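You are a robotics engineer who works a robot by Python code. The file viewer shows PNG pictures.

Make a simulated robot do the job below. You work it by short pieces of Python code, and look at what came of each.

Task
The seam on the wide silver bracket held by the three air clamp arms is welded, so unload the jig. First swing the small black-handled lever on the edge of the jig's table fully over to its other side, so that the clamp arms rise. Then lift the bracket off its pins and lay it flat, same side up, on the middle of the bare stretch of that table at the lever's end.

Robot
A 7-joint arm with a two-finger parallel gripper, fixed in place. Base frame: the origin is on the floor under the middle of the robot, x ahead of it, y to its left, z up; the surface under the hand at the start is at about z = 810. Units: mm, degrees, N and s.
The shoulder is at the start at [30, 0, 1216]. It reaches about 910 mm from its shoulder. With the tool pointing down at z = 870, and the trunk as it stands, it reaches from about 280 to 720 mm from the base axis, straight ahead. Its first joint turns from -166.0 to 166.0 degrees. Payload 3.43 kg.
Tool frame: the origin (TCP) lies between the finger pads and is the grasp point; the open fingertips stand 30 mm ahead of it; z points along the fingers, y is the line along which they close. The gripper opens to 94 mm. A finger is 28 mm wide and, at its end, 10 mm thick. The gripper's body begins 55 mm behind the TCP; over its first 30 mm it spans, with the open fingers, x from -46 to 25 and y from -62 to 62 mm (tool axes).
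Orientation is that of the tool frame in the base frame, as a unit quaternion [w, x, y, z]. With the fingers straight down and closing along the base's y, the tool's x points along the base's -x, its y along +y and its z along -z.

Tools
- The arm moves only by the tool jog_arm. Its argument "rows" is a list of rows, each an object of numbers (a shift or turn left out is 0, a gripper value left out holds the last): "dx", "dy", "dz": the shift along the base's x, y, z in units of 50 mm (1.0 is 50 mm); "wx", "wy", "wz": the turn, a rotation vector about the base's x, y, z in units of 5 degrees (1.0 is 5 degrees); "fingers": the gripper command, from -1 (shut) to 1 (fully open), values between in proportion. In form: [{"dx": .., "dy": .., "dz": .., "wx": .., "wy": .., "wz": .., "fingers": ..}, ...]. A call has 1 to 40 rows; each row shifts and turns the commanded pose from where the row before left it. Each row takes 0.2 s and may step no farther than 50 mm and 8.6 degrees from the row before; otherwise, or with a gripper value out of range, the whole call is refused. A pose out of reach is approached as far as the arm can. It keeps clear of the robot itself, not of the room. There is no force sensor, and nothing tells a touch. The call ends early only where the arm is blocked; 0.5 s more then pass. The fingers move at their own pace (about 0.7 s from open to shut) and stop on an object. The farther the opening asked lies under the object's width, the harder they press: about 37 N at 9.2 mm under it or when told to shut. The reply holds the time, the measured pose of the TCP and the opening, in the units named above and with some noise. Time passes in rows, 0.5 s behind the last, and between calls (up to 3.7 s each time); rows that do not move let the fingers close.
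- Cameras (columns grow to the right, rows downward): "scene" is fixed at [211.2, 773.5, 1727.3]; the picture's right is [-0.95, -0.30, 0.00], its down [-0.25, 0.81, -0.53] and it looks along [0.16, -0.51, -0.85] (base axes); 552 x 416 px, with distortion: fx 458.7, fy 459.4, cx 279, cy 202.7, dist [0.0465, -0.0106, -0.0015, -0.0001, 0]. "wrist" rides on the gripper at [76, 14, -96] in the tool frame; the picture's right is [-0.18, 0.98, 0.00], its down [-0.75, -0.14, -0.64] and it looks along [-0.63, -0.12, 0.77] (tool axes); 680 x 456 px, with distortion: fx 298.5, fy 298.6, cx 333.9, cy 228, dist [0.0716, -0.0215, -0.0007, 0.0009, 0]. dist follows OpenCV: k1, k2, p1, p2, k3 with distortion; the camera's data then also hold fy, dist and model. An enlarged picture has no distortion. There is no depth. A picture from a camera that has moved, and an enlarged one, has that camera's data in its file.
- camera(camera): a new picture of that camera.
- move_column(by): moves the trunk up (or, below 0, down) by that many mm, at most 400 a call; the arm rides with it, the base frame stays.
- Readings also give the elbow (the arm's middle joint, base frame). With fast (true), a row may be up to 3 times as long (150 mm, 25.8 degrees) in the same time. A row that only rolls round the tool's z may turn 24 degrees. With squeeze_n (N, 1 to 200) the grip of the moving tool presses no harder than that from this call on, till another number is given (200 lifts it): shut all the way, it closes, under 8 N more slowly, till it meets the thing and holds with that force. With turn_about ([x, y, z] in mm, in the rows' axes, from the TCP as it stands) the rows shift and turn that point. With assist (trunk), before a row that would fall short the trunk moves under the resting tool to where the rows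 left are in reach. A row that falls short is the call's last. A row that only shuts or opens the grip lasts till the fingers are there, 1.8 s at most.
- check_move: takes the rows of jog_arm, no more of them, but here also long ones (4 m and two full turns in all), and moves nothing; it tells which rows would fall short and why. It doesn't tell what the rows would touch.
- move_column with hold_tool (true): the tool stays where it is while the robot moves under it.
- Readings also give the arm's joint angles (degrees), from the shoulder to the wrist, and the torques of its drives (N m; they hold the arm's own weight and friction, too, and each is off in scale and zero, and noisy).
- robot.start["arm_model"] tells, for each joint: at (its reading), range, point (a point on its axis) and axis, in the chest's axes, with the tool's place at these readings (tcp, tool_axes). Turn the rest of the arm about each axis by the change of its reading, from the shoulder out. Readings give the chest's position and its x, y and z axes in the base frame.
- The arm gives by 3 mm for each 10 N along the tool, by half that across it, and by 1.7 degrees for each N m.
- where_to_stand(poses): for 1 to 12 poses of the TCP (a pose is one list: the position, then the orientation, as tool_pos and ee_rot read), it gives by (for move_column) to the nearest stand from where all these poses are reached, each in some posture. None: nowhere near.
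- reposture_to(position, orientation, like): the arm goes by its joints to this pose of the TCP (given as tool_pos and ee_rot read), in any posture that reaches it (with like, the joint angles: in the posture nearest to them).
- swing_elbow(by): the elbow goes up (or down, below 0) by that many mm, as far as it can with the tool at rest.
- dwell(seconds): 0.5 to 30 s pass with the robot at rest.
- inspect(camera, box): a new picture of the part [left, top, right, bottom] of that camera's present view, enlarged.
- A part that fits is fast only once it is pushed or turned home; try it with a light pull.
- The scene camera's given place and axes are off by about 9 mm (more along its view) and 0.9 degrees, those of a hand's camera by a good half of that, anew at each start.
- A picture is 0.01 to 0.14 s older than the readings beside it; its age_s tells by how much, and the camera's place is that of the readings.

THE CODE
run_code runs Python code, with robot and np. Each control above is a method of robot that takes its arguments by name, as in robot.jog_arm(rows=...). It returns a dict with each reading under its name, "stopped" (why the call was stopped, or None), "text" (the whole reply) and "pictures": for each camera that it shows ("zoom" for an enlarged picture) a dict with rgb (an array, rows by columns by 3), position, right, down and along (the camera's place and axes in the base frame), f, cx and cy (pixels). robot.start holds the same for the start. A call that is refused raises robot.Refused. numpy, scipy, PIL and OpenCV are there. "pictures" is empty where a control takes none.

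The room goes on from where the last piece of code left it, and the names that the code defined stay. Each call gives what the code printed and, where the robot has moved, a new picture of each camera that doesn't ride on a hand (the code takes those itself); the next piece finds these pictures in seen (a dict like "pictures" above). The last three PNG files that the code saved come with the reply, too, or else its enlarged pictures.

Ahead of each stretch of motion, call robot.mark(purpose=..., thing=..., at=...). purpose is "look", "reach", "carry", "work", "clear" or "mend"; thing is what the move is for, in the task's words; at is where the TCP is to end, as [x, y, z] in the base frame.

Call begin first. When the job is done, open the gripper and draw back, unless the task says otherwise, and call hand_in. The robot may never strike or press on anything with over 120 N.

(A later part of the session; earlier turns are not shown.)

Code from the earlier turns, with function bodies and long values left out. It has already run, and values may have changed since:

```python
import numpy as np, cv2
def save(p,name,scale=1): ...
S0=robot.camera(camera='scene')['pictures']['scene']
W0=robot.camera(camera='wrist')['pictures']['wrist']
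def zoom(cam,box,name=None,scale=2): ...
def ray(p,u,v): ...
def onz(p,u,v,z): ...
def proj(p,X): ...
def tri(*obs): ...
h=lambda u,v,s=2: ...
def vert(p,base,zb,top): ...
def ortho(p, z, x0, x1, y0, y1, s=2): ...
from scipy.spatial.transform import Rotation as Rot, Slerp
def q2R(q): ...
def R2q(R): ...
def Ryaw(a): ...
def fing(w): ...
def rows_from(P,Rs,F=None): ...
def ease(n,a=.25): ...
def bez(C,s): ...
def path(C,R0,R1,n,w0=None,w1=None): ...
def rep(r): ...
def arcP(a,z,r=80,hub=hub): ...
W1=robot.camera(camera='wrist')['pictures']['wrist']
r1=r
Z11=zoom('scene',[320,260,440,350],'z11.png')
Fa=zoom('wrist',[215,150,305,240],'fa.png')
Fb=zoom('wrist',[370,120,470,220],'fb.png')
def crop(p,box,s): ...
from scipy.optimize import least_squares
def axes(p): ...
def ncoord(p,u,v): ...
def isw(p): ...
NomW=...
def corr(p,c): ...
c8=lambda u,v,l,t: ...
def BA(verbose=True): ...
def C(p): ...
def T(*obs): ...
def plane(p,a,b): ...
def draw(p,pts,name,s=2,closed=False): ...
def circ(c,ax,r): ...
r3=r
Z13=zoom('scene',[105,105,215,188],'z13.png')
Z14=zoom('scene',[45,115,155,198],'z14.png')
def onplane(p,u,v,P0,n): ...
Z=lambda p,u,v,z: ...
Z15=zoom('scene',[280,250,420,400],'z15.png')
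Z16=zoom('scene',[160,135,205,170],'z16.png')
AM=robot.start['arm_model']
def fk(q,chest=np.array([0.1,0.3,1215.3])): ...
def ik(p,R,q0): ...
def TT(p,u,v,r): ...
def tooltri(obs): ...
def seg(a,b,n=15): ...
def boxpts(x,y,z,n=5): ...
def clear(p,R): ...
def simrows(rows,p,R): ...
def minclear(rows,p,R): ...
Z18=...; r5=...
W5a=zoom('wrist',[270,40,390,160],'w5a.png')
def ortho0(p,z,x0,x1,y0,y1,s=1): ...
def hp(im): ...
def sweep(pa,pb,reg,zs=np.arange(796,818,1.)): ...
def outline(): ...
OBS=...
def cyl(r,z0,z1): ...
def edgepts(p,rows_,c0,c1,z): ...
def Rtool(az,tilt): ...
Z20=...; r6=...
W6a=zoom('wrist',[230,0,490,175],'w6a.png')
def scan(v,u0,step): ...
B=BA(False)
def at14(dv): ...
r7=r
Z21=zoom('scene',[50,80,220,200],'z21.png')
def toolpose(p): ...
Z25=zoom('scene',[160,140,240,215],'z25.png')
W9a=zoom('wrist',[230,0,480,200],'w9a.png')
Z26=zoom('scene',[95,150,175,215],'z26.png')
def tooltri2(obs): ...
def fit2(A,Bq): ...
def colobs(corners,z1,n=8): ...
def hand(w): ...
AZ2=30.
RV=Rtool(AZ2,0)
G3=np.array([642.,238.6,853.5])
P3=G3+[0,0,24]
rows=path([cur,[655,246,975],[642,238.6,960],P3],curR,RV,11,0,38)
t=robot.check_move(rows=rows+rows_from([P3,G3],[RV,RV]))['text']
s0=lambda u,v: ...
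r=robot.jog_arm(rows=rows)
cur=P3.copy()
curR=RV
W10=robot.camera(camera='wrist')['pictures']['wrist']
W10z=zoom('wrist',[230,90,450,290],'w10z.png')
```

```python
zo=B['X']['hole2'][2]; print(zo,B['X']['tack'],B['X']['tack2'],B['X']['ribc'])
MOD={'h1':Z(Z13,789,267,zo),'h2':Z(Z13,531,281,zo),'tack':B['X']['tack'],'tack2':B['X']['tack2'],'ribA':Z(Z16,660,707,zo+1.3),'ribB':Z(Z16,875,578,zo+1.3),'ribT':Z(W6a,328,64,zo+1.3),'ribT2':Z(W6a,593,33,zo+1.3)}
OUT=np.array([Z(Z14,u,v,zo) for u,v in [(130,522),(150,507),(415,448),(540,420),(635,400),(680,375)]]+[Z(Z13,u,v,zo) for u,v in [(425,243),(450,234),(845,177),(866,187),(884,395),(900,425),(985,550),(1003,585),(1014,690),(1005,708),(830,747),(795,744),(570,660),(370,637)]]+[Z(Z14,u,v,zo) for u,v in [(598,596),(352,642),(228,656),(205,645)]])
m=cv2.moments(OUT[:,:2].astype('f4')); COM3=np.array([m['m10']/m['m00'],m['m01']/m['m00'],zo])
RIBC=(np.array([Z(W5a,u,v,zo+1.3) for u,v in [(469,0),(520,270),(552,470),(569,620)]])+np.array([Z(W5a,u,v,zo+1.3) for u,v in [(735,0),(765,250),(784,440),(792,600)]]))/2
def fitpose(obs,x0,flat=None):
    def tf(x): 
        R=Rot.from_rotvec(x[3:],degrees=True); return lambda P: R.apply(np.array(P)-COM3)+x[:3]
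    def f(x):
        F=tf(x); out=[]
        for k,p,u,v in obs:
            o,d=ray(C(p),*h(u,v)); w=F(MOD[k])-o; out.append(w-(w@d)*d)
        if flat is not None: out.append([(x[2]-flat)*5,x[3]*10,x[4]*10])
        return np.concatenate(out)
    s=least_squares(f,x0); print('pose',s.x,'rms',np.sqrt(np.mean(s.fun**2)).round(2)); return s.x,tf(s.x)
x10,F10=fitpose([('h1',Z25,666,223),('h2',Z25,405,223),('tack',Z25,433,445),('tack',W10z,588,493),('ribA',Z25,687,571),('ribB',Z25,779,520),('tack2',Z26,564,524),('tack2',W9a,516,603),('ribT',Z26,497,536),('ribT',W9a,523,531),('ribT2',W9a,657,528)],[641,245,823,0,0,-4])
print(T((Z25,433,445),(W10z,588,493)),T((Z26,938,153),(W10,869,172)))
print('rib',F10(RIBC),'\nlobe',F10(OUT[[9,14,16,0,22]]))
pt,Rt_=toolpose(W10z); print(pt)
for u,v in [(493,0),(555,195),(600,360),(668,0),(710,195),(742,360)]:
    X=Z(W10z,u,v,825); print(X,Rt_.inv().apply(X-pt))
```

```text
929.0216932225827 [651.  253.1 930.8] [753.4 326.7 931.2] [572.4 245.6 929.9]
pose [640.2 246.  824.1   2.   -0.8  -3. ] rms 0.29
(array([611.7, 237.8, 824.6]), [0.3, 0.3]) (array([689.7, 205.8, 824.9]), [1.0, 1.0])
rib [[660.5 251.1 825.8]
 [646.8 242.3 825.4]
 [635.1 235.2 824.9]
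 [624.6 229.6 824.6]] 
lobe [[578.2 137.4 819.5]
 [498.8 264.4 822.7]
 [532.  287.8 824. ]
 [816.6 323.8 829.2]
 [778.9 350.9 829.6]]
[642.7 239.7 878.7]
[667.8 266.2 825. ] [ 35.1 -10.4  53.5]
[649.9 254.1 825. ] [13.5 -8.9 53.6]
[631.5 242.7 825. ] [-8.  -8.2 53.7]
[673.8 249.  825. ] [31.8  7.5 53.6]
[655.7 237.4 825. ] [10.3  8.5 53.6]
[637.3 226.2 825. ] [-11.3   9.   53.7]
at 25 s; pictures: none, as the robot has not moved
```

```python
dR=Rot.from_rotvec([2.0,-0.8,-1.0],degrees=True); R4=dR*curR
tip=pt+Rt_.apply([0,0,30])
zpl=F10((RIBC[1]+RIBC[2])/2)[2]-1.3
dv=np.array([0,0,zpl-tip[2]])-(dR.apply([0,0,-30])-[0,0,-30])+Rt_.apply([0,-0.2,0])
print(tip,zpl,dv)
G4=cur+dv
rows=path([cur,G4],curR,R4,4)+[dict(fingers=-1.)]
print(minclear(rows,cur,curR))
r=robot.jog_arm(rows=rows); rep(r); r11=r; cur=G4.copy(); curR=R4; print(cur)
W11z=zoom('wrist',[230,90,450,290],'w11z.png')
Z28=zoom('scene',[100,95,240,225],'z28.png')
```

```text
[642.6 239.6 848.7] 823.8477711160285 [ -0.5  -0.9 -24.8]
{'arm1': 59, 'pad1': 36, 'arm2': 71, 'ext2': 60, 'pad2': 55, 'tw1': 53, 'tw2': 71, 'grey': 14, 'post1': 10, 'post2': 31, 'pin1': 32, 'blk1': 13, 'blk2': 26, 'grey2': 10}
{'stopped': None, 'time': 26.9, 'tool_pos': [641.3, 238.9, 861.0], 'ee_rot': [-0.016, 0.968, 0.249, 0.01], 'width': 0.0, 'joint angles': [-29.6, 81.6, -22.4, 48.2, 30.0, 53.4, 158.9], 'joint torques': [-0.93, -23.86, -1.94, -5.14, 0.14, -0.77, 0.12], 'elbow': [353.3, 168.1, 1233.8]}
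[641.5 237.7 852.7]
at 27 s; pictures: scene, w11z.png, z28.png
```

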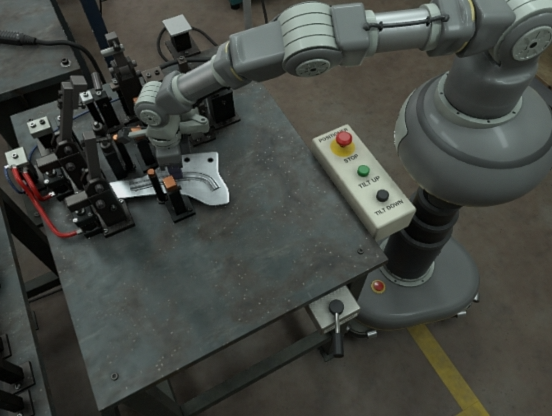

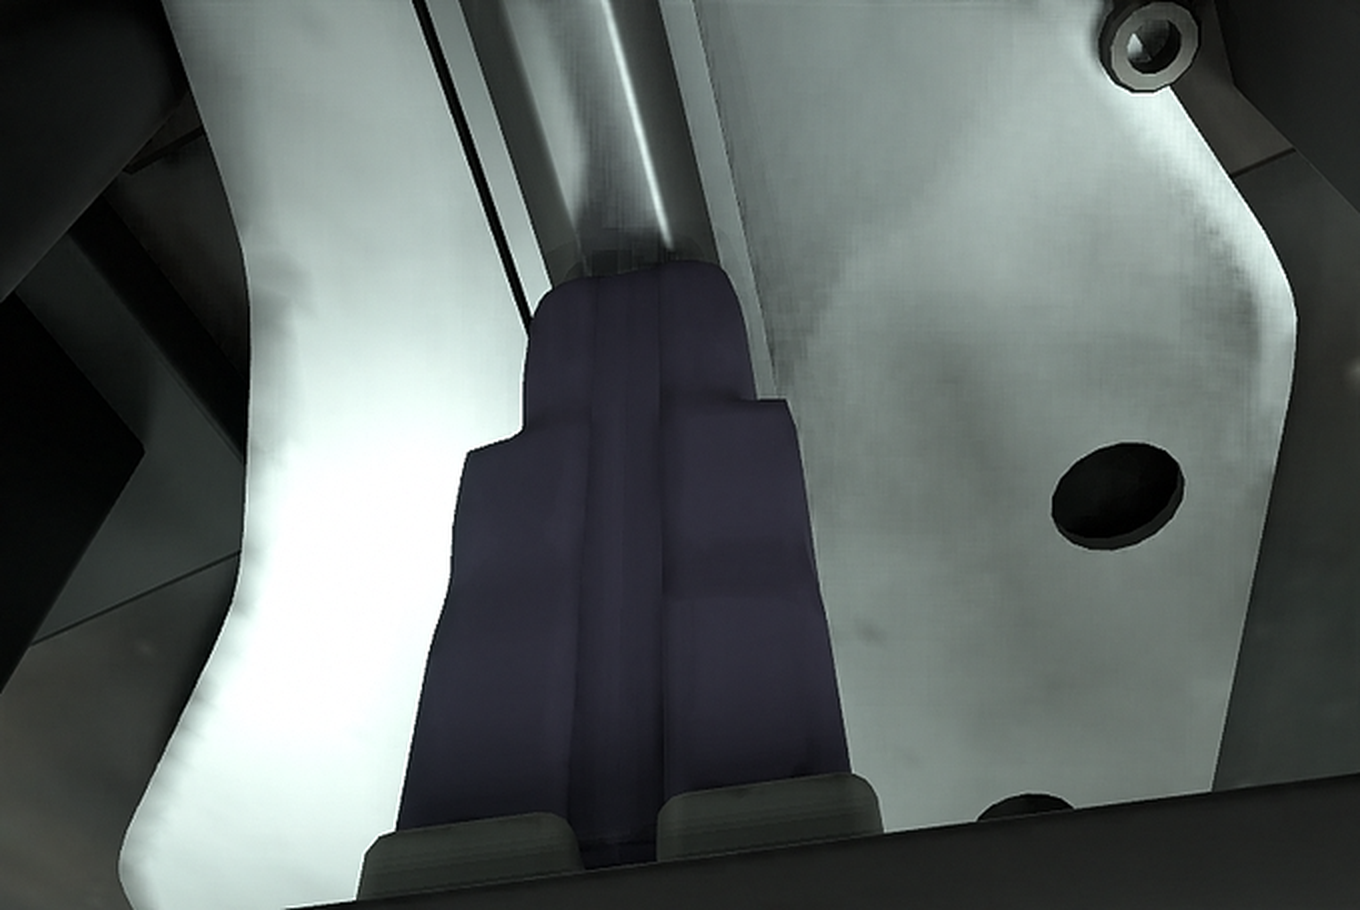

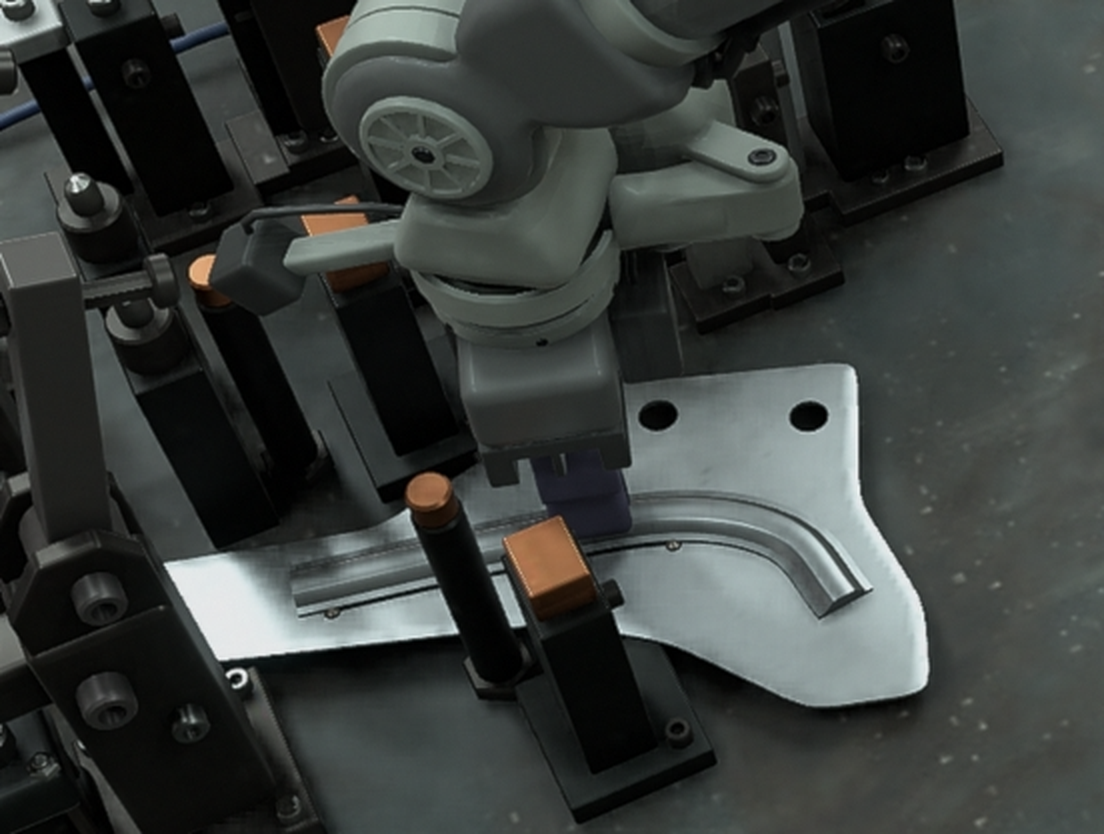

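```python
print('box',T((S0,755,460),(W1,240,580)),T((S0,625,282),(W0,540,163)),T((S0,697,250),(W0,365,42)))
zb=T((S0,755,460),(W1,240,580))[0][2]
BOX=np.array([Z(S0,u,v,zb) for u,v in [(625,282),(697,250),(832,422),(755,460)]]); print(BOX)
x11,F11=fitpose([('h1',Z28,808,416),('h2',Z28,658,416),('h2',W11z,1118,496),('tack',Z28,674,544),('ribA',Z28,820,616),('ribB',Z28,873,589),('tack2',Z28,333,612),('ribT',Z28,297,615)],x10)
print(F10(OUT))
def Rp(psi,beta,roll=0):
    p,b=np.radians([psi,beta]); z=np.array([np.cos(b)*np.cos(p),np.cos(b)*np.sin(p),-np.sin(b)]); y=np.array([np.sin(b)*np.cos(p),np.sin(b)*np.sin(p),np.cos(b)])
    return Rot.from_matrix(np.stack([np.cross(y,z),y,z],1))*Rot.from_euler('z',roll,degrees=True)
def tcp_from_tip(tip,R,w): return np.array(tip,float)-R.apply([0,-w/2,30])
KEY=[((480,273,850),-5,30,16),((490,273,819),-5,27,16),((512,271,862),-5,8,16),((552,268,856),-5,8,3),((505,243,965),-5,3,3),((400,270,975),-10,3,3),((360,380,900),5,8,3),((360,385,822),5,24,16)]
q=np.array(r11['joint angles']); 
for tip,psi,be,w in KEY:
    R=Rp(psi,be); p=tcp_from_tip(tip,R,w)
    best=None
    for q0 in ([-35,40,0,110,80,50,0],[-35,40,0,110,-100,-50,170],[-35,40,0,110,-60,-50,120],[-35,40,-30,110,110,60,-20]):
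        qq,e=ik(p,R,np.array(q0,float)); 
        if e<.1: best=qq;break
    print(tip,best,fk(best)[2][[3,5]] if best is not None else None, robot.where_to_stand(poses=[list(map(float,p))+R2q(R)])['text'])
```

```text
box (array([153.6, 257.3, 853. ]), [1.4, 1.4]) (array([355.2,  47.4, 840. ]), [1.1, 1.1]) (array([281.3, -21.9, 848.8]), [0.4, 0.4])
[[354.2  57.8 853. ]
 [280.6 -18.1 853. ]
 [ 82.  186.1 853. ]
 [154.6 258.4 853. ]]
pose [641.2 244.6 823.5   2.2  -0.9  -3.4] rms 0.3
[[816.6 323.8 829.2]
 [814.3 319.1 829. ]
 [765.5 290.7 827.4]
 [742.3 277.1 826.6]
 [724.3 267.1 826. ]
 [717.6 258.3 825.6]
 [670.6 177.2 822.2]
 [666.1 173.4 822. ]
 [584.  135.7 819.5]
 [578.2 137.4 819.5]
 [553.4 194.5 821.1]
 [547.  201.7 821.3]
 [517.2 230.3 821.8]
 [510.3 238.4 822. ]
 [498.8 264.4 822.7]
 [499.2 269.3 822.9]
 [532.  287.8 824. ]
 [539.5 288.8 824.1]
 [594.3 279.5 824.6]
 [638.7 284.1 825.4]
 [709.1 317.8 827.5]
 [754.9 341.3 829. ]
 [778.9 350.9 829.6]
 [785.  349.5 829.7]]
(480, 273, 850) [-104.2  104.2  -60.2  112.2  161.8   14.    39.1] [[ -24.1  346.  1108.3]
 [ 281.3  290.3  974.4]] by: 0.0
(490, 273, 819) [-105.3  112.2  -60.6  106.6  161.4   10.6   47. ] [[ -25.6  327.4 1061.1]
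 [ 285.   290.9  932.8]] by: 0.0
(512, 271, 862) [-107.3  118.   -61.   102.9  105.3  -10.9  109.5] [[ -32.   308.7 1028.5]
 [ 281.3  291.2  902.7]] by: 0.0
(552, 268, 856) [-64.4  86.3 -21.4  96.5  64.  -63.4 101.5] [[ 200.3  323.9 1204.2]
 [ 320.4  288.2  890.2]] by: 0.0
(505, 243, 965) [-41.8  68.3   5.8 117.4  49.2 -94.7  90.7] [[ 290.   237.5 1315.4]
 [ 271.3  263.4  978.8]] by: 0.0
(400, 270, 975) [-106.7   81.5  -40.3  121.4   97.5  -44.1  100.5] [[ -51.5  356.2 1241. ]
 [ 169.   310.7  988.8]] by: 0.0
(360, 380, 900) [-101.1   81.5  -26.8  109.3   85.4  -55.7  100.9] [[ -23.5  361.8 1236.2]
 [ 128.4  359.7  934.2]] by: 0.0
(360, 385, 822) [-124.1  106.3  -55.   105.8  139.4   -3.1   69.3] [[-136.9  301.9 1092.6]
 [ 149.4  366.5  924.9]] by: 0.0
at 27 s; pictures: scene
```

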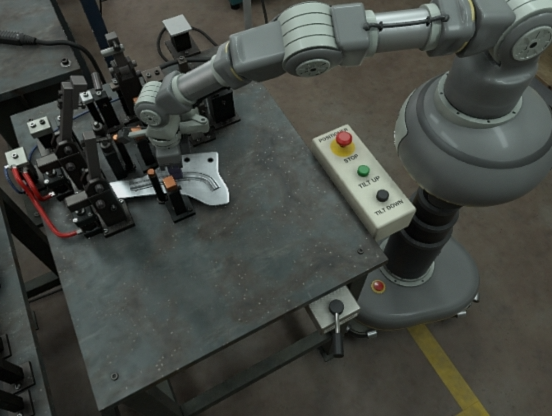

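```python
N=corr(NomW,B['cw'])
def onx(p,u,v,x=13.7):
    nc=ncoord(p,*h(u,v)); d=np.r_[nc,1]@axes(N); return N['position']+d*(x-N['position'][0])/d[0]
for u,v in [(472,167),(545,150),(620,137),(680,160),(730,230),(805,400),(950,402),(1000,470),(1100,660),(1270,908)]:
    X=onx(Fb,u,v); print(round(X[1]-30.05,1),round(X[2],1),end=' | ')
print()
for u,v in [(716,123),(645,133),(590,138),(530,165),(490,225),(395,470),(248,530),(165,685),(60,905)]:
    X=onx(Fa,u,v); print(round(-X[1]-30.05,1),round(X[2],1),end=' | ')
print()
for u,v in [(1065,482),(1165,468),(1243,535),(1205,605)]:
    X=onx(W0,u,v,15); print(round(X[1]-47,1),round(X[2],1),end=' | ')
def dik(q,p,R):
    lo,hi=np.array(AM['range']).T
    for _ in range(12):
        a,b,_p=fk(q); e=np.r_[p-a,(R*b.inv()).as_rotvec()*200]
        if np.linalg.norm(e)<.05: break
        J=np.zeros((6,7))
        for i in range(7):
            dq=np.zeros(7);dq[i]=.01; a2,b2,_p=fk(q+dq); J[:,i]=np.r_[a2-a,(b2*b.inv()).as_rotvec()*200]/.01
        q=np.clip(q+J.T@np.linalg.solve(J@J.T+.01*np.eye(6),e),lo,hi)
    return q,np.linalg.norm(e)
def simq(rows,p,R,q,every=3):
    for i,(a,b) in enumerate(simrows(rows,p,R)):
        q,e=dik(q,a,b)
        if i%every==0 or i==len(rows)-1: print(i,a,q,round(e,1),'elbow',fk(q)[2][3],'wrist',fk(q)[2][5])
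    return q
print()
WP=20; PSI=-5.
RA=Rp(PSI,28); PA=tcp_from_tip((482,272,832),RA,WP)
def path2(C_,R0,R1,n,w0=None,w1=None,lag=(0,1)):
    s=ease(n,.2); P=bez(C_,s); rv=(R1*R0.inv()).as_rotvec()
    f=np.clip((s-lag[0])/(lag[1]-lag[0]),0,1); f=0.5*f+0.5*f*f*(3-2*f)
    Rs=[Rot.from_rotvec(rv*x)*R0 for x in f]
    F=None if w1 is None else [fing(w0+(w1-w0)*np.clip(x*2-.4,0,1)) for x in s]
    return rows_from(P,Rs,F)
rows=path2([cur,cur+[0,0,70],[520,190,940],[450,275,900],PA],curR,RA,26,0,WP,lag=(.33,1))
print((RA*curR.inv()).magnitude()*57.3,max(np.linalg.norm([r_['wx'],r_['wy'],r_['wz']])*5 for r_ in rows))
HAND=hand(WP); print(minclear(rows,cur,curR))
q=simq(rows,cur,curR,np.array(r11['joint angles']))
```

```text
0.8 29.9 | 4.4 30.4 | 8.0 30.3 | 10.0 26.7 | 10.6 18.8 | 9.9 3.0 | 15.1 1.0 | 15.3 -4.6 | 14.8 -17.6 | 15.3 -31.7 | 
0.9 29.8 | 4.4 30.1 | 7.2 30.6 | 9.7 28.8 | 10.3 23.4 | 9.4 3.4 | 14.7 0.7 | 14.9 -9.3 | 14.5 -21.5 | 
4.5 -43.0 | 15.2 -42.8 | 16.2 -53.6 | 7.9 -61.3 | 
81.97233518914194 6.86616662484676
{'arm1': 67, 'pad1': 43, 'arm2': 78, 'ext2': 64, 'pad2': 57, 'tw1': 58, 'tw2': 74, 'grey': 14, 'post1': 10, 'post2': 32, 'pin1': 32, 'blk1': 15, 'blk2': 27, 'grey2': 10}
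0 [641.4 237.7 854.4] [-29.6  82.  -22.3  48.5  30.1  52.5 158.6] 0.0 elbow [ 354.6  168.2 1231.9] wrist [ 638.5  230.6 1059.3]
3 [635.6 235.8 876.2] [-30.4  77.9 -22.2  53.8  30.1  51.7 157.4] 0.0 elbow [ 350.3  171.9 1258. ] wrist [ 632.7  228.6 1081.1]
6 [611.9 230.4 899.7] [-32.3  71.  -21.8  65.2  30.4  47.7 155. ] 0.0 elbow [ 337.7  178.6 1301.2] wrist [ 609.   223.3 1104.6]
9 [580.  227.6 911.9] [-35.5  64.9 -21.7  77.2  30.3  41.  152.5] 0.0 elbow [ 318.4  189.  1338.2] wrist [ 571.4  224.3 1116.7]
12 [546.  229.8 915.3] [-44.6  60.2 -24.8  91.7  26.9  24.7 149.8] 0.0 elbow [ 277.8  223.  1366.7] wrist [ 502.3  245.8 1115. ]
15 [512.8 237.8 911. ] [-59.1  61.3 -32.1 104.   23.5   6.3 150.7] 0.0 elbow [ 218.7  277.3 1362.2] wrist [ 421.4  269.3 1091.8]
18 [483.6 251.1 899.1] [-76.6  71.1 -41.6 111.3  25.7  -8.3 153.1] 0.0 elbow [ 136.2  338.4 1306.8] wrist [ 346.2  284.7 1047.4]
21 [463.  267.3 877.8] [-91.   86.2 -48.  112.4  33.3 -15.  154.5] 0.0 elbow [  51.3  365.6 1214.7] wrist [294.3 291.3 991.8]
24 [459.9 273.9 856.6] [-96.7  96.1 -50.5 110.   38.8 -15.7 154.9] 0.0 elbow [  16.5  360.7 1153.2] wrist [280.2 290.1 953.8]
25 [460.3 273.9 854.9] [-97.   96.7 -50.6 109.7  39.1 -15.7 154.9] 0.0 elbow [  15.2  359.9 1149.2] wrist [280.  289.6 951.2]
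at 27 s; pictures: none, as the robot has not moved
```

```python
WP=24; RA=Rp(PSI,23); PA=tcp_from_tip((484,273,830),RA,WP)
rows=path2([cur,cur+[0,0,80],[520,190,940],[440,275,905],PA],curR,RA,24,0,WP,lag=(.33,.97))
print(max(np.linalg.norm([r_['wx'],r_['wy'],r_['wz']])*5 for r_ in rows))
def hand(w):
    return np.vstack([boxpts((-25,25),(-50,50),(-108,-55),11),boxpts((-46,-25),(-50,50),(-108,-70),6),boxpts((66,102),(-2,32),(-124,-88)),seg([25,5,-130],[85,15,-115]),boxpts((-95,-10),(-25,70),(-160,-95),7),cyl(45,-170,-108),cyl(70,-260,-170),boxpts((-16,16),(-w/2-16,w/2+16),(-55,2),6),boxpts((-14,14),(-w/2-10,w/2+10),(2,29))])
HAND=hand(WP); mc=minclear(rows,cur,curR); print(mc)
low=[(R.apply(HAND)+p)[np.argmin((R.apply(HAND)+p)[:,2])].round().tolist() for p,R in simrows(rows,cur,curR)]; print(low[6:])
nxt=[(PA,RA),(tcp_from_tip((505,271,818.5),RA,WP),RA),(tcp_from_tip((522,269.5,865),Rp(PSI,11),WP),Rp(PSI,11)),(tcp_from_tip((550,267,860),Rp(PSI,11),WP),Rp(PSI,11)),(tcp_from_tip((505,243,965),Rp(PSI,5),3),Rp(PSI,5)),(tcp_from_tip((410,275,965),Rp(-10,5),3),Rp(-10,5)),(tcp_from_tip((360,385,880),Rp(5,10),3),Rp(5,10)),(tcp_from_tip((360,385,820),Rp(5,22),24),Rp(5,22))]
t=robot.check_move(rows=rows+rows_from([a for a,b in nxt],[b for a,b in nxt]))['text']; print(t)
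```

```text
8.102331930872404
{'arm1': 59, 'pad1': 35, 'arm2': 77, 'ext2': 58, 'pad2': 55, 'tw1': 58, 'tw2': 74, 'grey': 34, 'post1': 11, 'post2': 32, 'pin1': 32, 'blk1': 15, 'blk2': 27, 'grey2': 10}
[[606.0, 205.0, 877.0], [594.0, 203.0, 882.0], [582.0, 202.0, 886.0], [549.0, 238.0, 887.0], [538.0, 236.0, 886.0], [527.0, 235.0, 884.0], [517.0, 234.0, 882.0], [508.0, 233.0, 879.0], [500.0, 234.0, 875.0], [493.0, 236.0, 871.0], [486.0, 238.0, 867.0], [481.0, 242.0, 861.0], [476.0, 247.0, 855.0], [474.0, 252.0, 846.0], [473.0, 257.0, 837.0], [476.0, 259.0, 829.0], [477.0, 259.0, 823.0], [478.0, 259.0, 821.0]]
every row is in reach
at 27 s; pictures: scene
```

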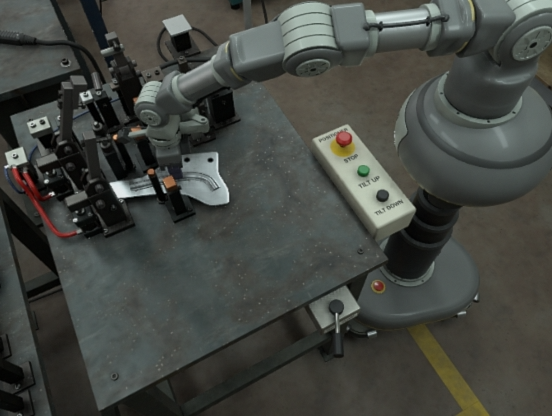

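```python
robot.mark(purpose='mend',thing='wide silver bracket',at=PA.tolist())
r=robot.jog_arm(rows=rows); rep(r); r12=r; cur=PA.copy(); curR=RA; print(cur)
print((q2R(r['ee_rot'])*RA.inv()).as_rotvec(degrees=True))
W12=robot.camera(camera='wrist')['pictures']['wrist']; save(W12,'w12.png',2)
W12z=zoom('wrist',[230,60,450,260],'w12z.png')
Z29=zoom('scene',[140,120,330,260],'z29.png')
```

```text
{'stopped': None, 'time': 32.3, 'tool_pos': [461.1, 274.2, 852.9], 'ee_rot': [0.405, 0.615, 0.565, 0.373], 'width': 24.0, 'joint angles': [-99.1, 100.5, -50.7, 108.1, 55.8, -16.4, 142.7], 'joint torques': [-0.99, -20.35, -10.45, 4.23, 0.36, -0.74, -0.13], 'elbow': [2.0, 352.4, 1130.5]}
[461.2 275.  852.8]
[0.1 0.2 0.2]
at 32 s; pictures: scene, w12.png, w12z.png, z29.png
```

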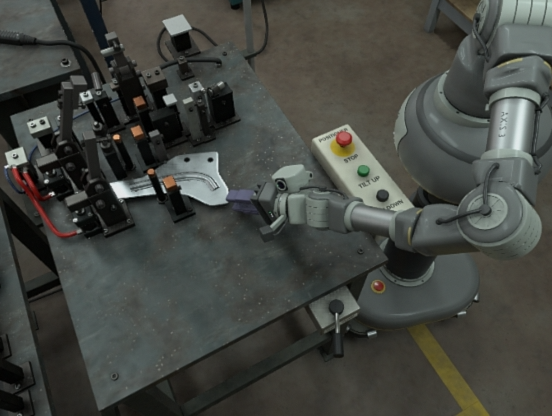

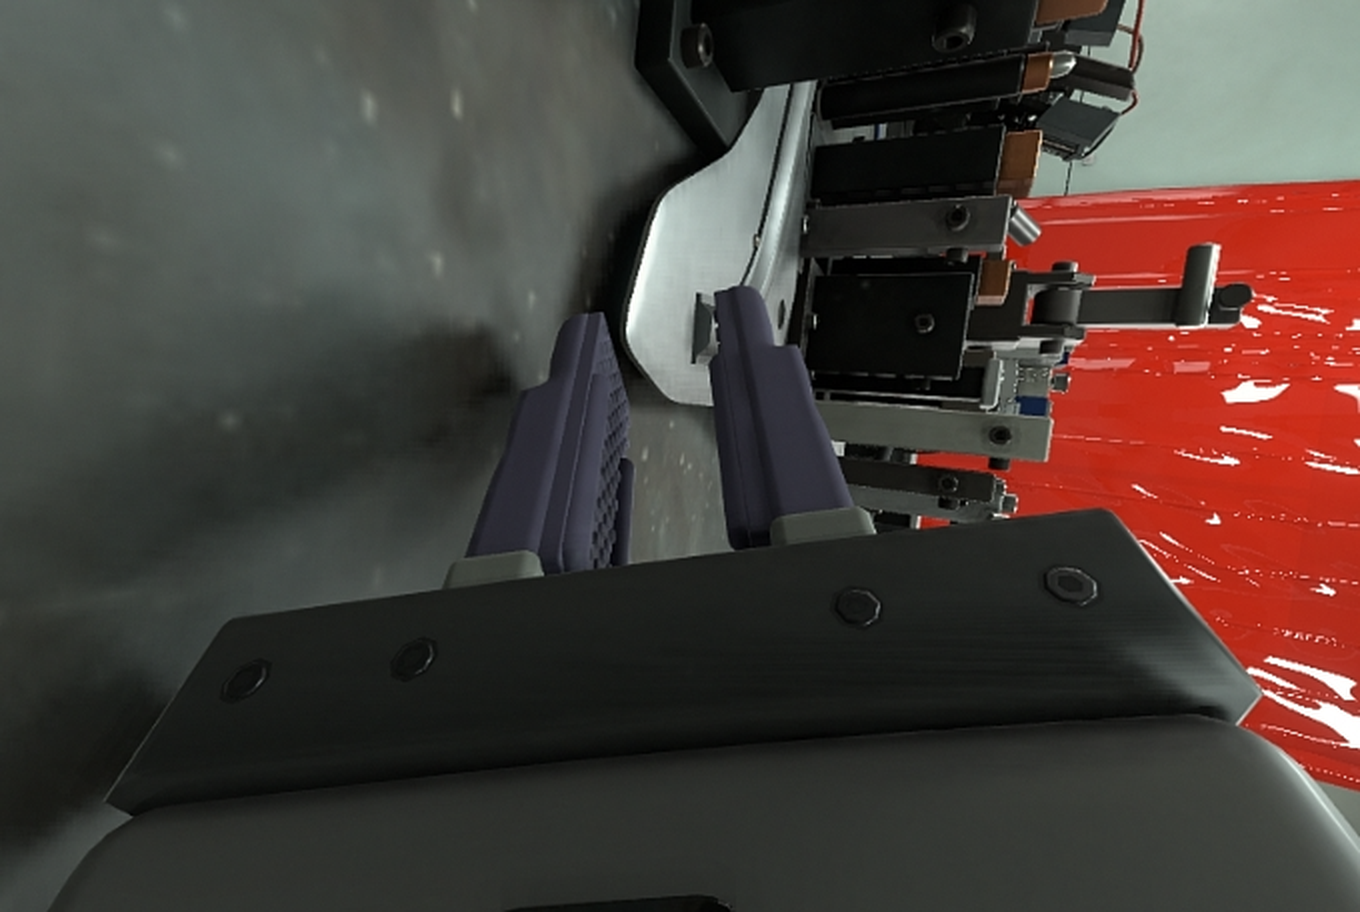

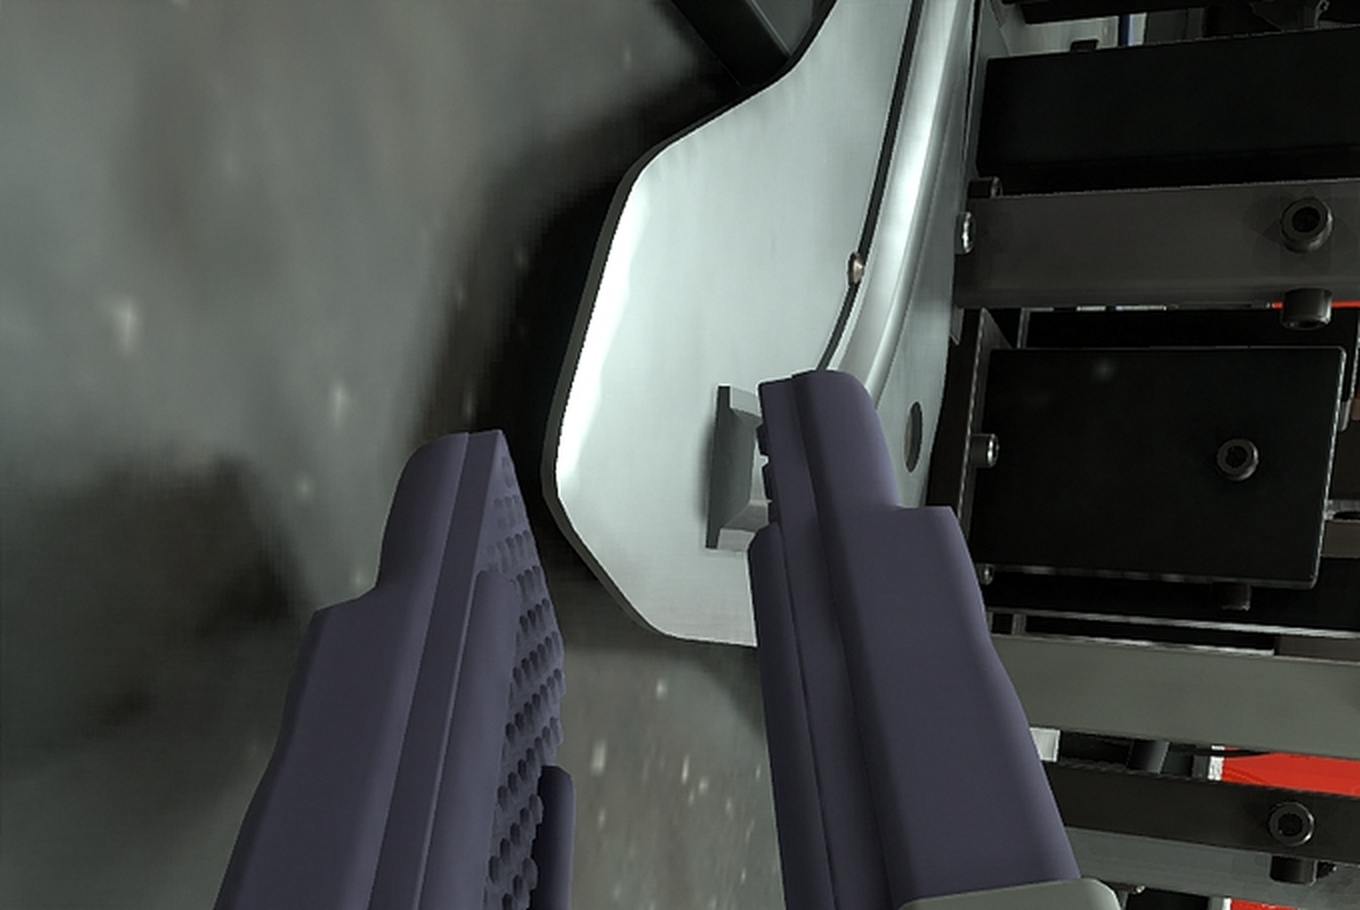

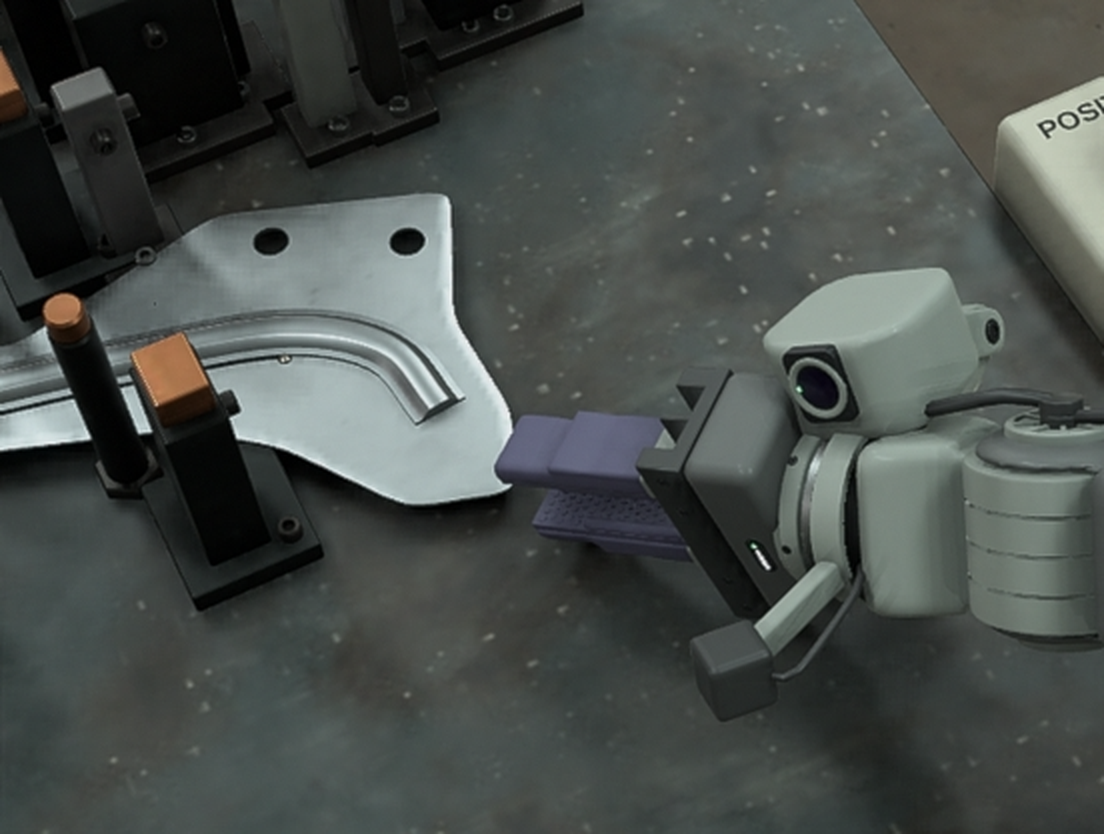

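```python
print('ribA',T((Z29,419,423),(W12z,730,386)),'ribB',T((Z29,465,399),(W12z,718,548)),'tack',T((Z29,285,357),(W12z,860,268)),'h2',T((Z29,271,241),(W12z,914,436)))
print('base corner bottom',T((Z29,324,556),(W12,636,66)),'top',T((Z29,321,545),(W12,669,60)),'bolt',T((Z29,290,524),(W12,704,45)))
x12,F12=fitpose([('h1',Z29,407,241),('h2',Z29,271,241),('h2',W12z,914,436),('tack',Z29,285,357),('tack',W12z,860,268),('ribA',Z29,419,423),('ribA',W12z,730,386),('ribB',Z29,465,399),('ribB',W12z,718,548),('tack2',Z28,333,612),('ribT',Z28,297,615)],x11)
print(F12(OUT[12:19]))
pt,Rt_=toolpose(W12z); print('tool',pt,'lower tip',pt+Rt_.apply([0,-12,30]),pt+Rt_.apply([14,-12,30]),pt+Rt_.apply([-14,-12,30]))
ZT3=zoom('scene',[170,195,240,250])
print(sweep(ZT3,W12,(470,560,300,350),np.arange(804,815,.5)))
draw(W12z,[F12(OUT[10:20]),F12(OUT[10:20]-[0,0,2.3])],'m1.png')
```

```text
ribA (array([545.9, 253.3, 827. ]), [0.6, 0.6]) ribB (array([532.2, 235.6, 826.4]), [0.2, 0.2]) tack (array([611.8, 237.5, 825.5]), [0.2, 0.2]) h2 (array([642.7, 181.6, 822.6]), [0.4, 0.4])
base corner bottom (array([564.7, 314.5, 811.3]), [0.0, 0.0]) top (array([563.7, 315.1, 822.1]), [0.3, 0.3]) bolt (array([576.8, 313.6, 828. ]), [0.5, 0.5])
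pose [640.5 245.6 825.1   2.   -0.2  -3.7] rms 0.41
[[517.3 231.4 823.9]
 [510.5 239.6 824.2]
 [499.4 265.7 825. ]
 [499.8 270.6 825.2]
 [532.9 288.7 826. ]
 [540.4 289.6 826.1]
 [595.1 279.7 826. ]]
tool [461.7 274.5 853.9] lower tip [484.5 272.6 831.1] [485.7 286.5 831.1] [483.3 258.6 831.1]
(np.float64(811.0), 0.17)
at 32 s; pictures: m1.png
```

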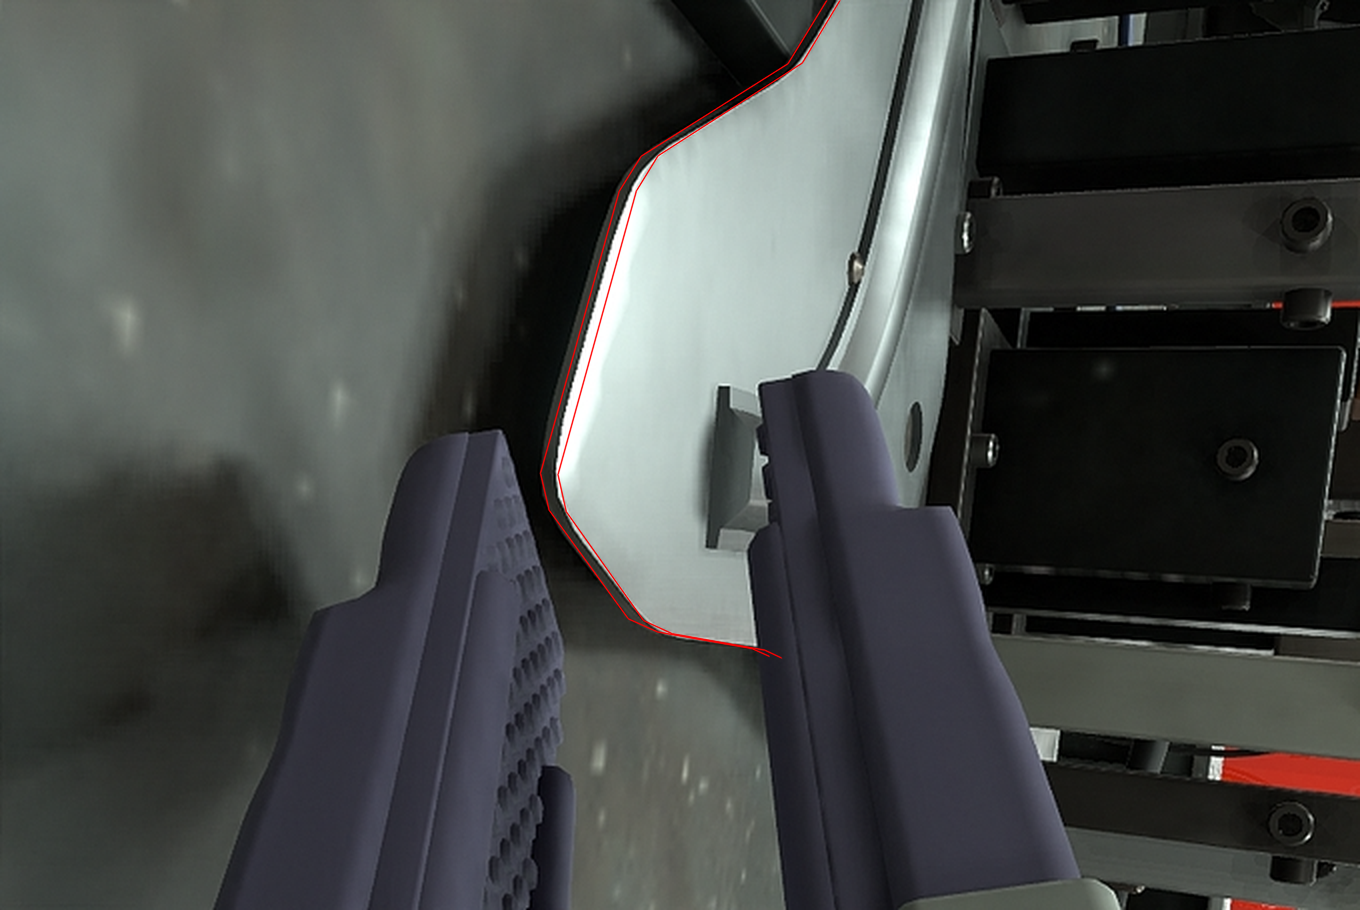

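```python
tip0=pt+Rt_.apply([0,-12,30])
tgt=np.array([508.5,270.8,820.0]); dv=tgt-tip0
P13=cur+dv
s=ease(7,.3)
zz=np.clip(s/0.42,0,1); zz=zz*zz*(3-2*zz)
xx=np.clip((s-0.08)/0.92,0,1)**1.3
Pp=np.array([cur+[dv[0]*a,dv[1]*a,dv[2]*b] for a,b in zip(xx,zz)])
print((Pp-cur+tip0))
rows=rows_from(Pp,[curR]*len(Pp))
robot.mark(purpose='mend',thing='wide silver bracket',at=P13.tolist())
r=robot.jog_arm(rows=rows); rep(r); r13=r; cur=P13.copy(); print(cur)
W13z=zoom('wrist',[230,60,450,260],'w13z.png')
Z30=zoom('scene',[110,120,300,260],'z30.png')
```

```text
[[484.5 272.6 831.1]
 [484.5 272.6 830.4]
 [486.7 272.4 824.8]
 [490.8 272.1 820. ]
 [495.7 271.8 820. ]
 [501.  271.4 820. ]
 [506.3 271.  820. ]
 [508.5 270.8 820. ]]
{'stopped': None, 'time': 33.9, 'tool_pos': [483.5, 274.1, 842.2], 'ee_rot': [0.404, 0.615, 0.565, 0.372], 'width': 24.5, 'joint angles': [-95.2, 101.9, -51.4, 104.1, 55.4, -16.7, 141.8], 'joint torques': [0.6, -21.88, -12.17, 4.36, 0.34, -1.18, -0.02], 'elbow': [27.3, 352.7, 1120.8]}
[485.2 273.2 841.6]
at 34 s; pictures: scene, w13z.png, z30.png
```

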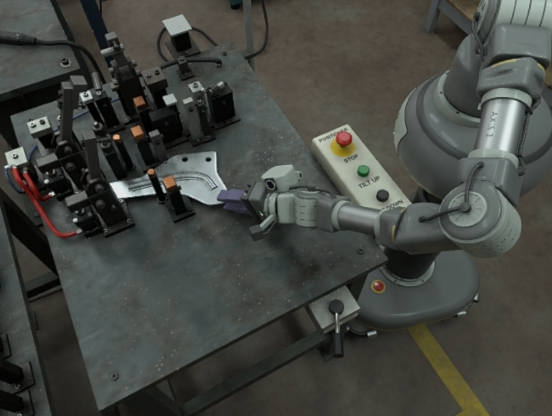

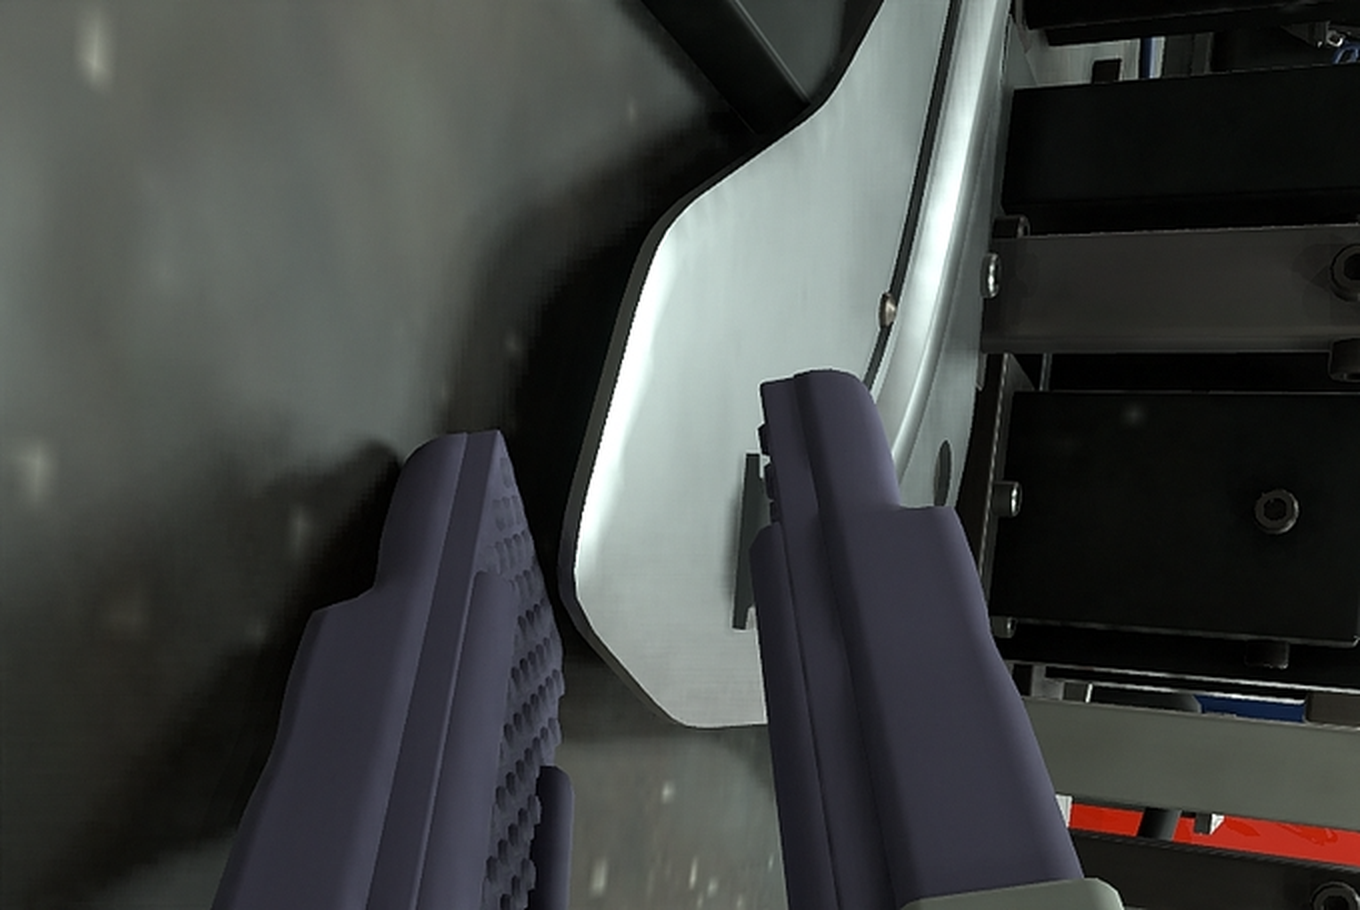

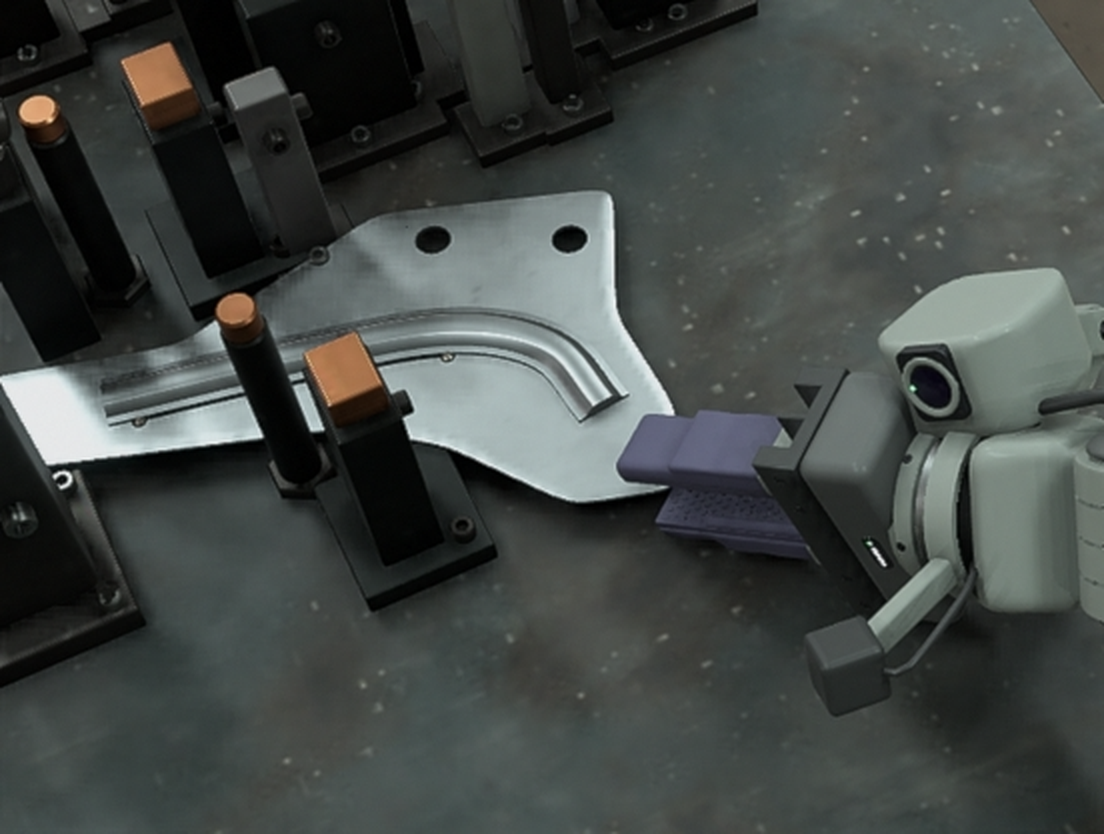

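```python
x13,F13=fitpose([('h1',Z30,569,239),('h2',Z30,433,240),('tack',Z30,447,355),('tack',W13z,891,309),('ribA',Z30,581,420),('ribA',W13z,757,455),('ribB',Z30,627,396),('ribB',W13z,744,629),('tack2',Z30,139,421),('ribT',Z30,106,424)],x12)
print(F13(OUT[12:19]))
pt,Rt_=toolpose(W13z); print('tool',pt,'lower tip',pt+Rt_.apply([0,-12,30]))
print(Rt_.inv().apply(F13(OUT[12:19]-[0,0,2.3])-pt))
draw(W13z,[F13(OUT[10:20]),F13(OUT[10:20]-[0,0,2.3]),pt+Rt_.apply([[14,-12.5,10],[14,-12.5,30],[-14,-12.5,30],[-14,-12.5,10]])],'m1.png')
```

```text
pose [645.6 246.2 824.3   1.8  -0.   -3.4] rms 0.4
[[522.5 231.2 823.7]
 [515.6 239.4 823.9]
 [504.4 265.5 824.7]
 [504.8 270.4 824.9]
 [537.7 288.6 825.5]
 [545.2 289.6 825.5]
 [600.  280.  825.3]]
tool [484.1 274.  843.2] lower tip [506.9 272.2 820.3]
[[-39.4  -3.5  47. ]
 [-31.9  -6.3  40. ]
 [ -6.8 -10.8  27.4]
 [ -1.9 -10.7  27.3]
 [ 19.1   2.1  55.9]
 [ 20.7   5.1  62.7]
 [ 15.6  26.6 113.7]]
at 34 s; pictures: m1.png
```

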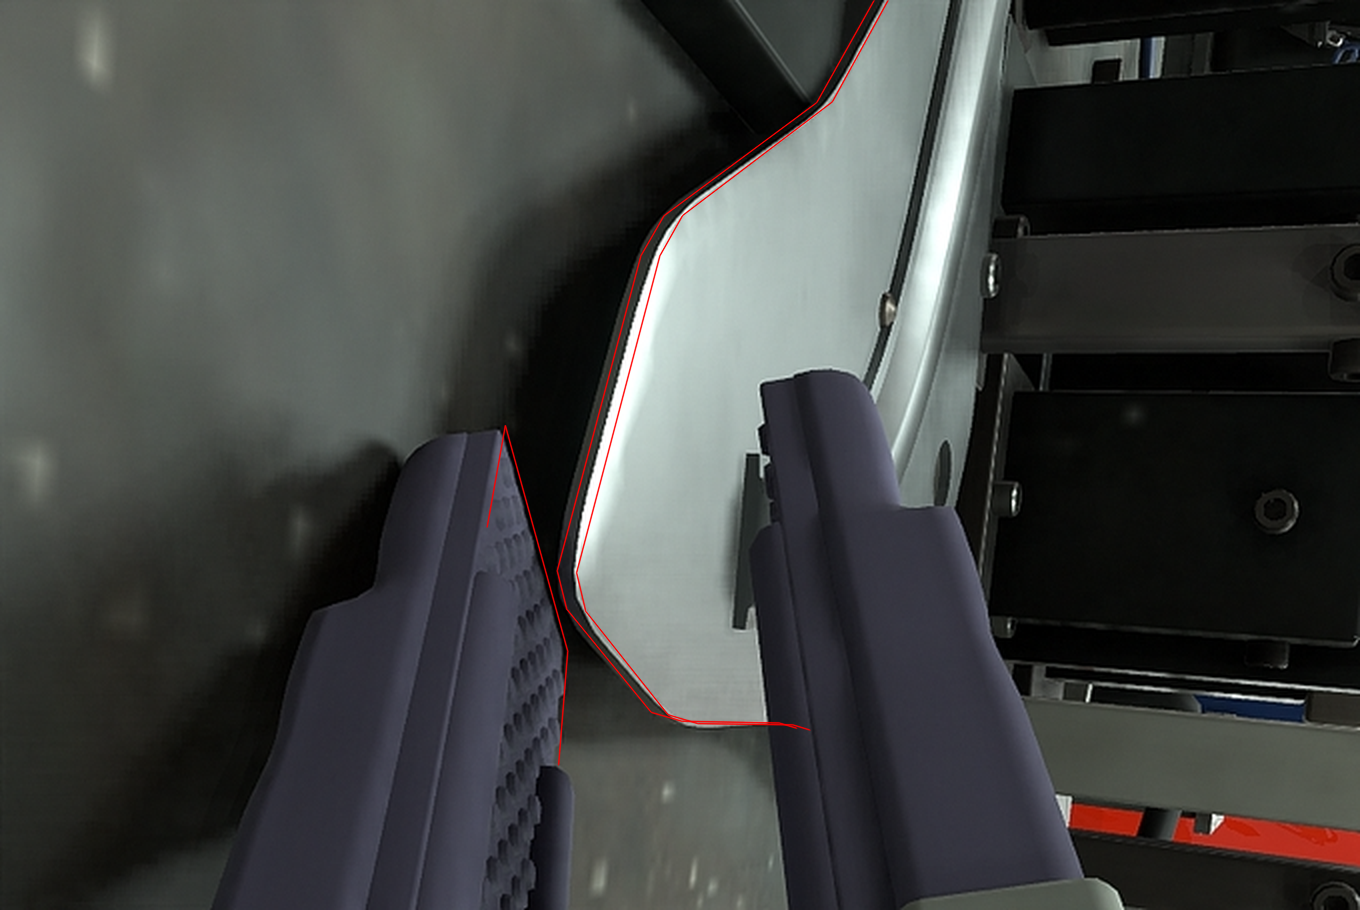

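```python
fw=np.array([np.cos(np.radians(PSI)),np.sin(np.radians(PSI)),0])
P14=cur+fw*22+[0,0,1.5]
rows=path([cur,cur+fw*14,P14],curR,curR,6)
robot.mark(purpose='mend',thing='wide silver bracket',at=P14.tolist())
r=robot.jog_arm(rows=rows); rep(r); r14=r; cur=P14.copy(); print(cur)
W14z=zoom('wrist',[230,60,450,260],'w14z.png')
Z31=zoom('scene',[110,120,300,260],'z31.png')
```

```text
{'stopped': None, 'time': 35.7, 'tool_pos': [505.8, 270.4, 842.9], 'ee_rot': [0.405, 0.615, 0.565, 0.373], 'width': 24.5, 'joint angles': [-91.3, 101.6, -52.0, 101.7, 53.6, -17.6, 141.1], 'joint torques': [0.31, -22.29, -12.9, 3.96, 0.41, -1.1, -0.07], 'elbow': [49.4, 352.8, 1121.6]}
[507.1 271.3 843.1]
at 36 s; pictures: scene, w14z.png, z31.png
```

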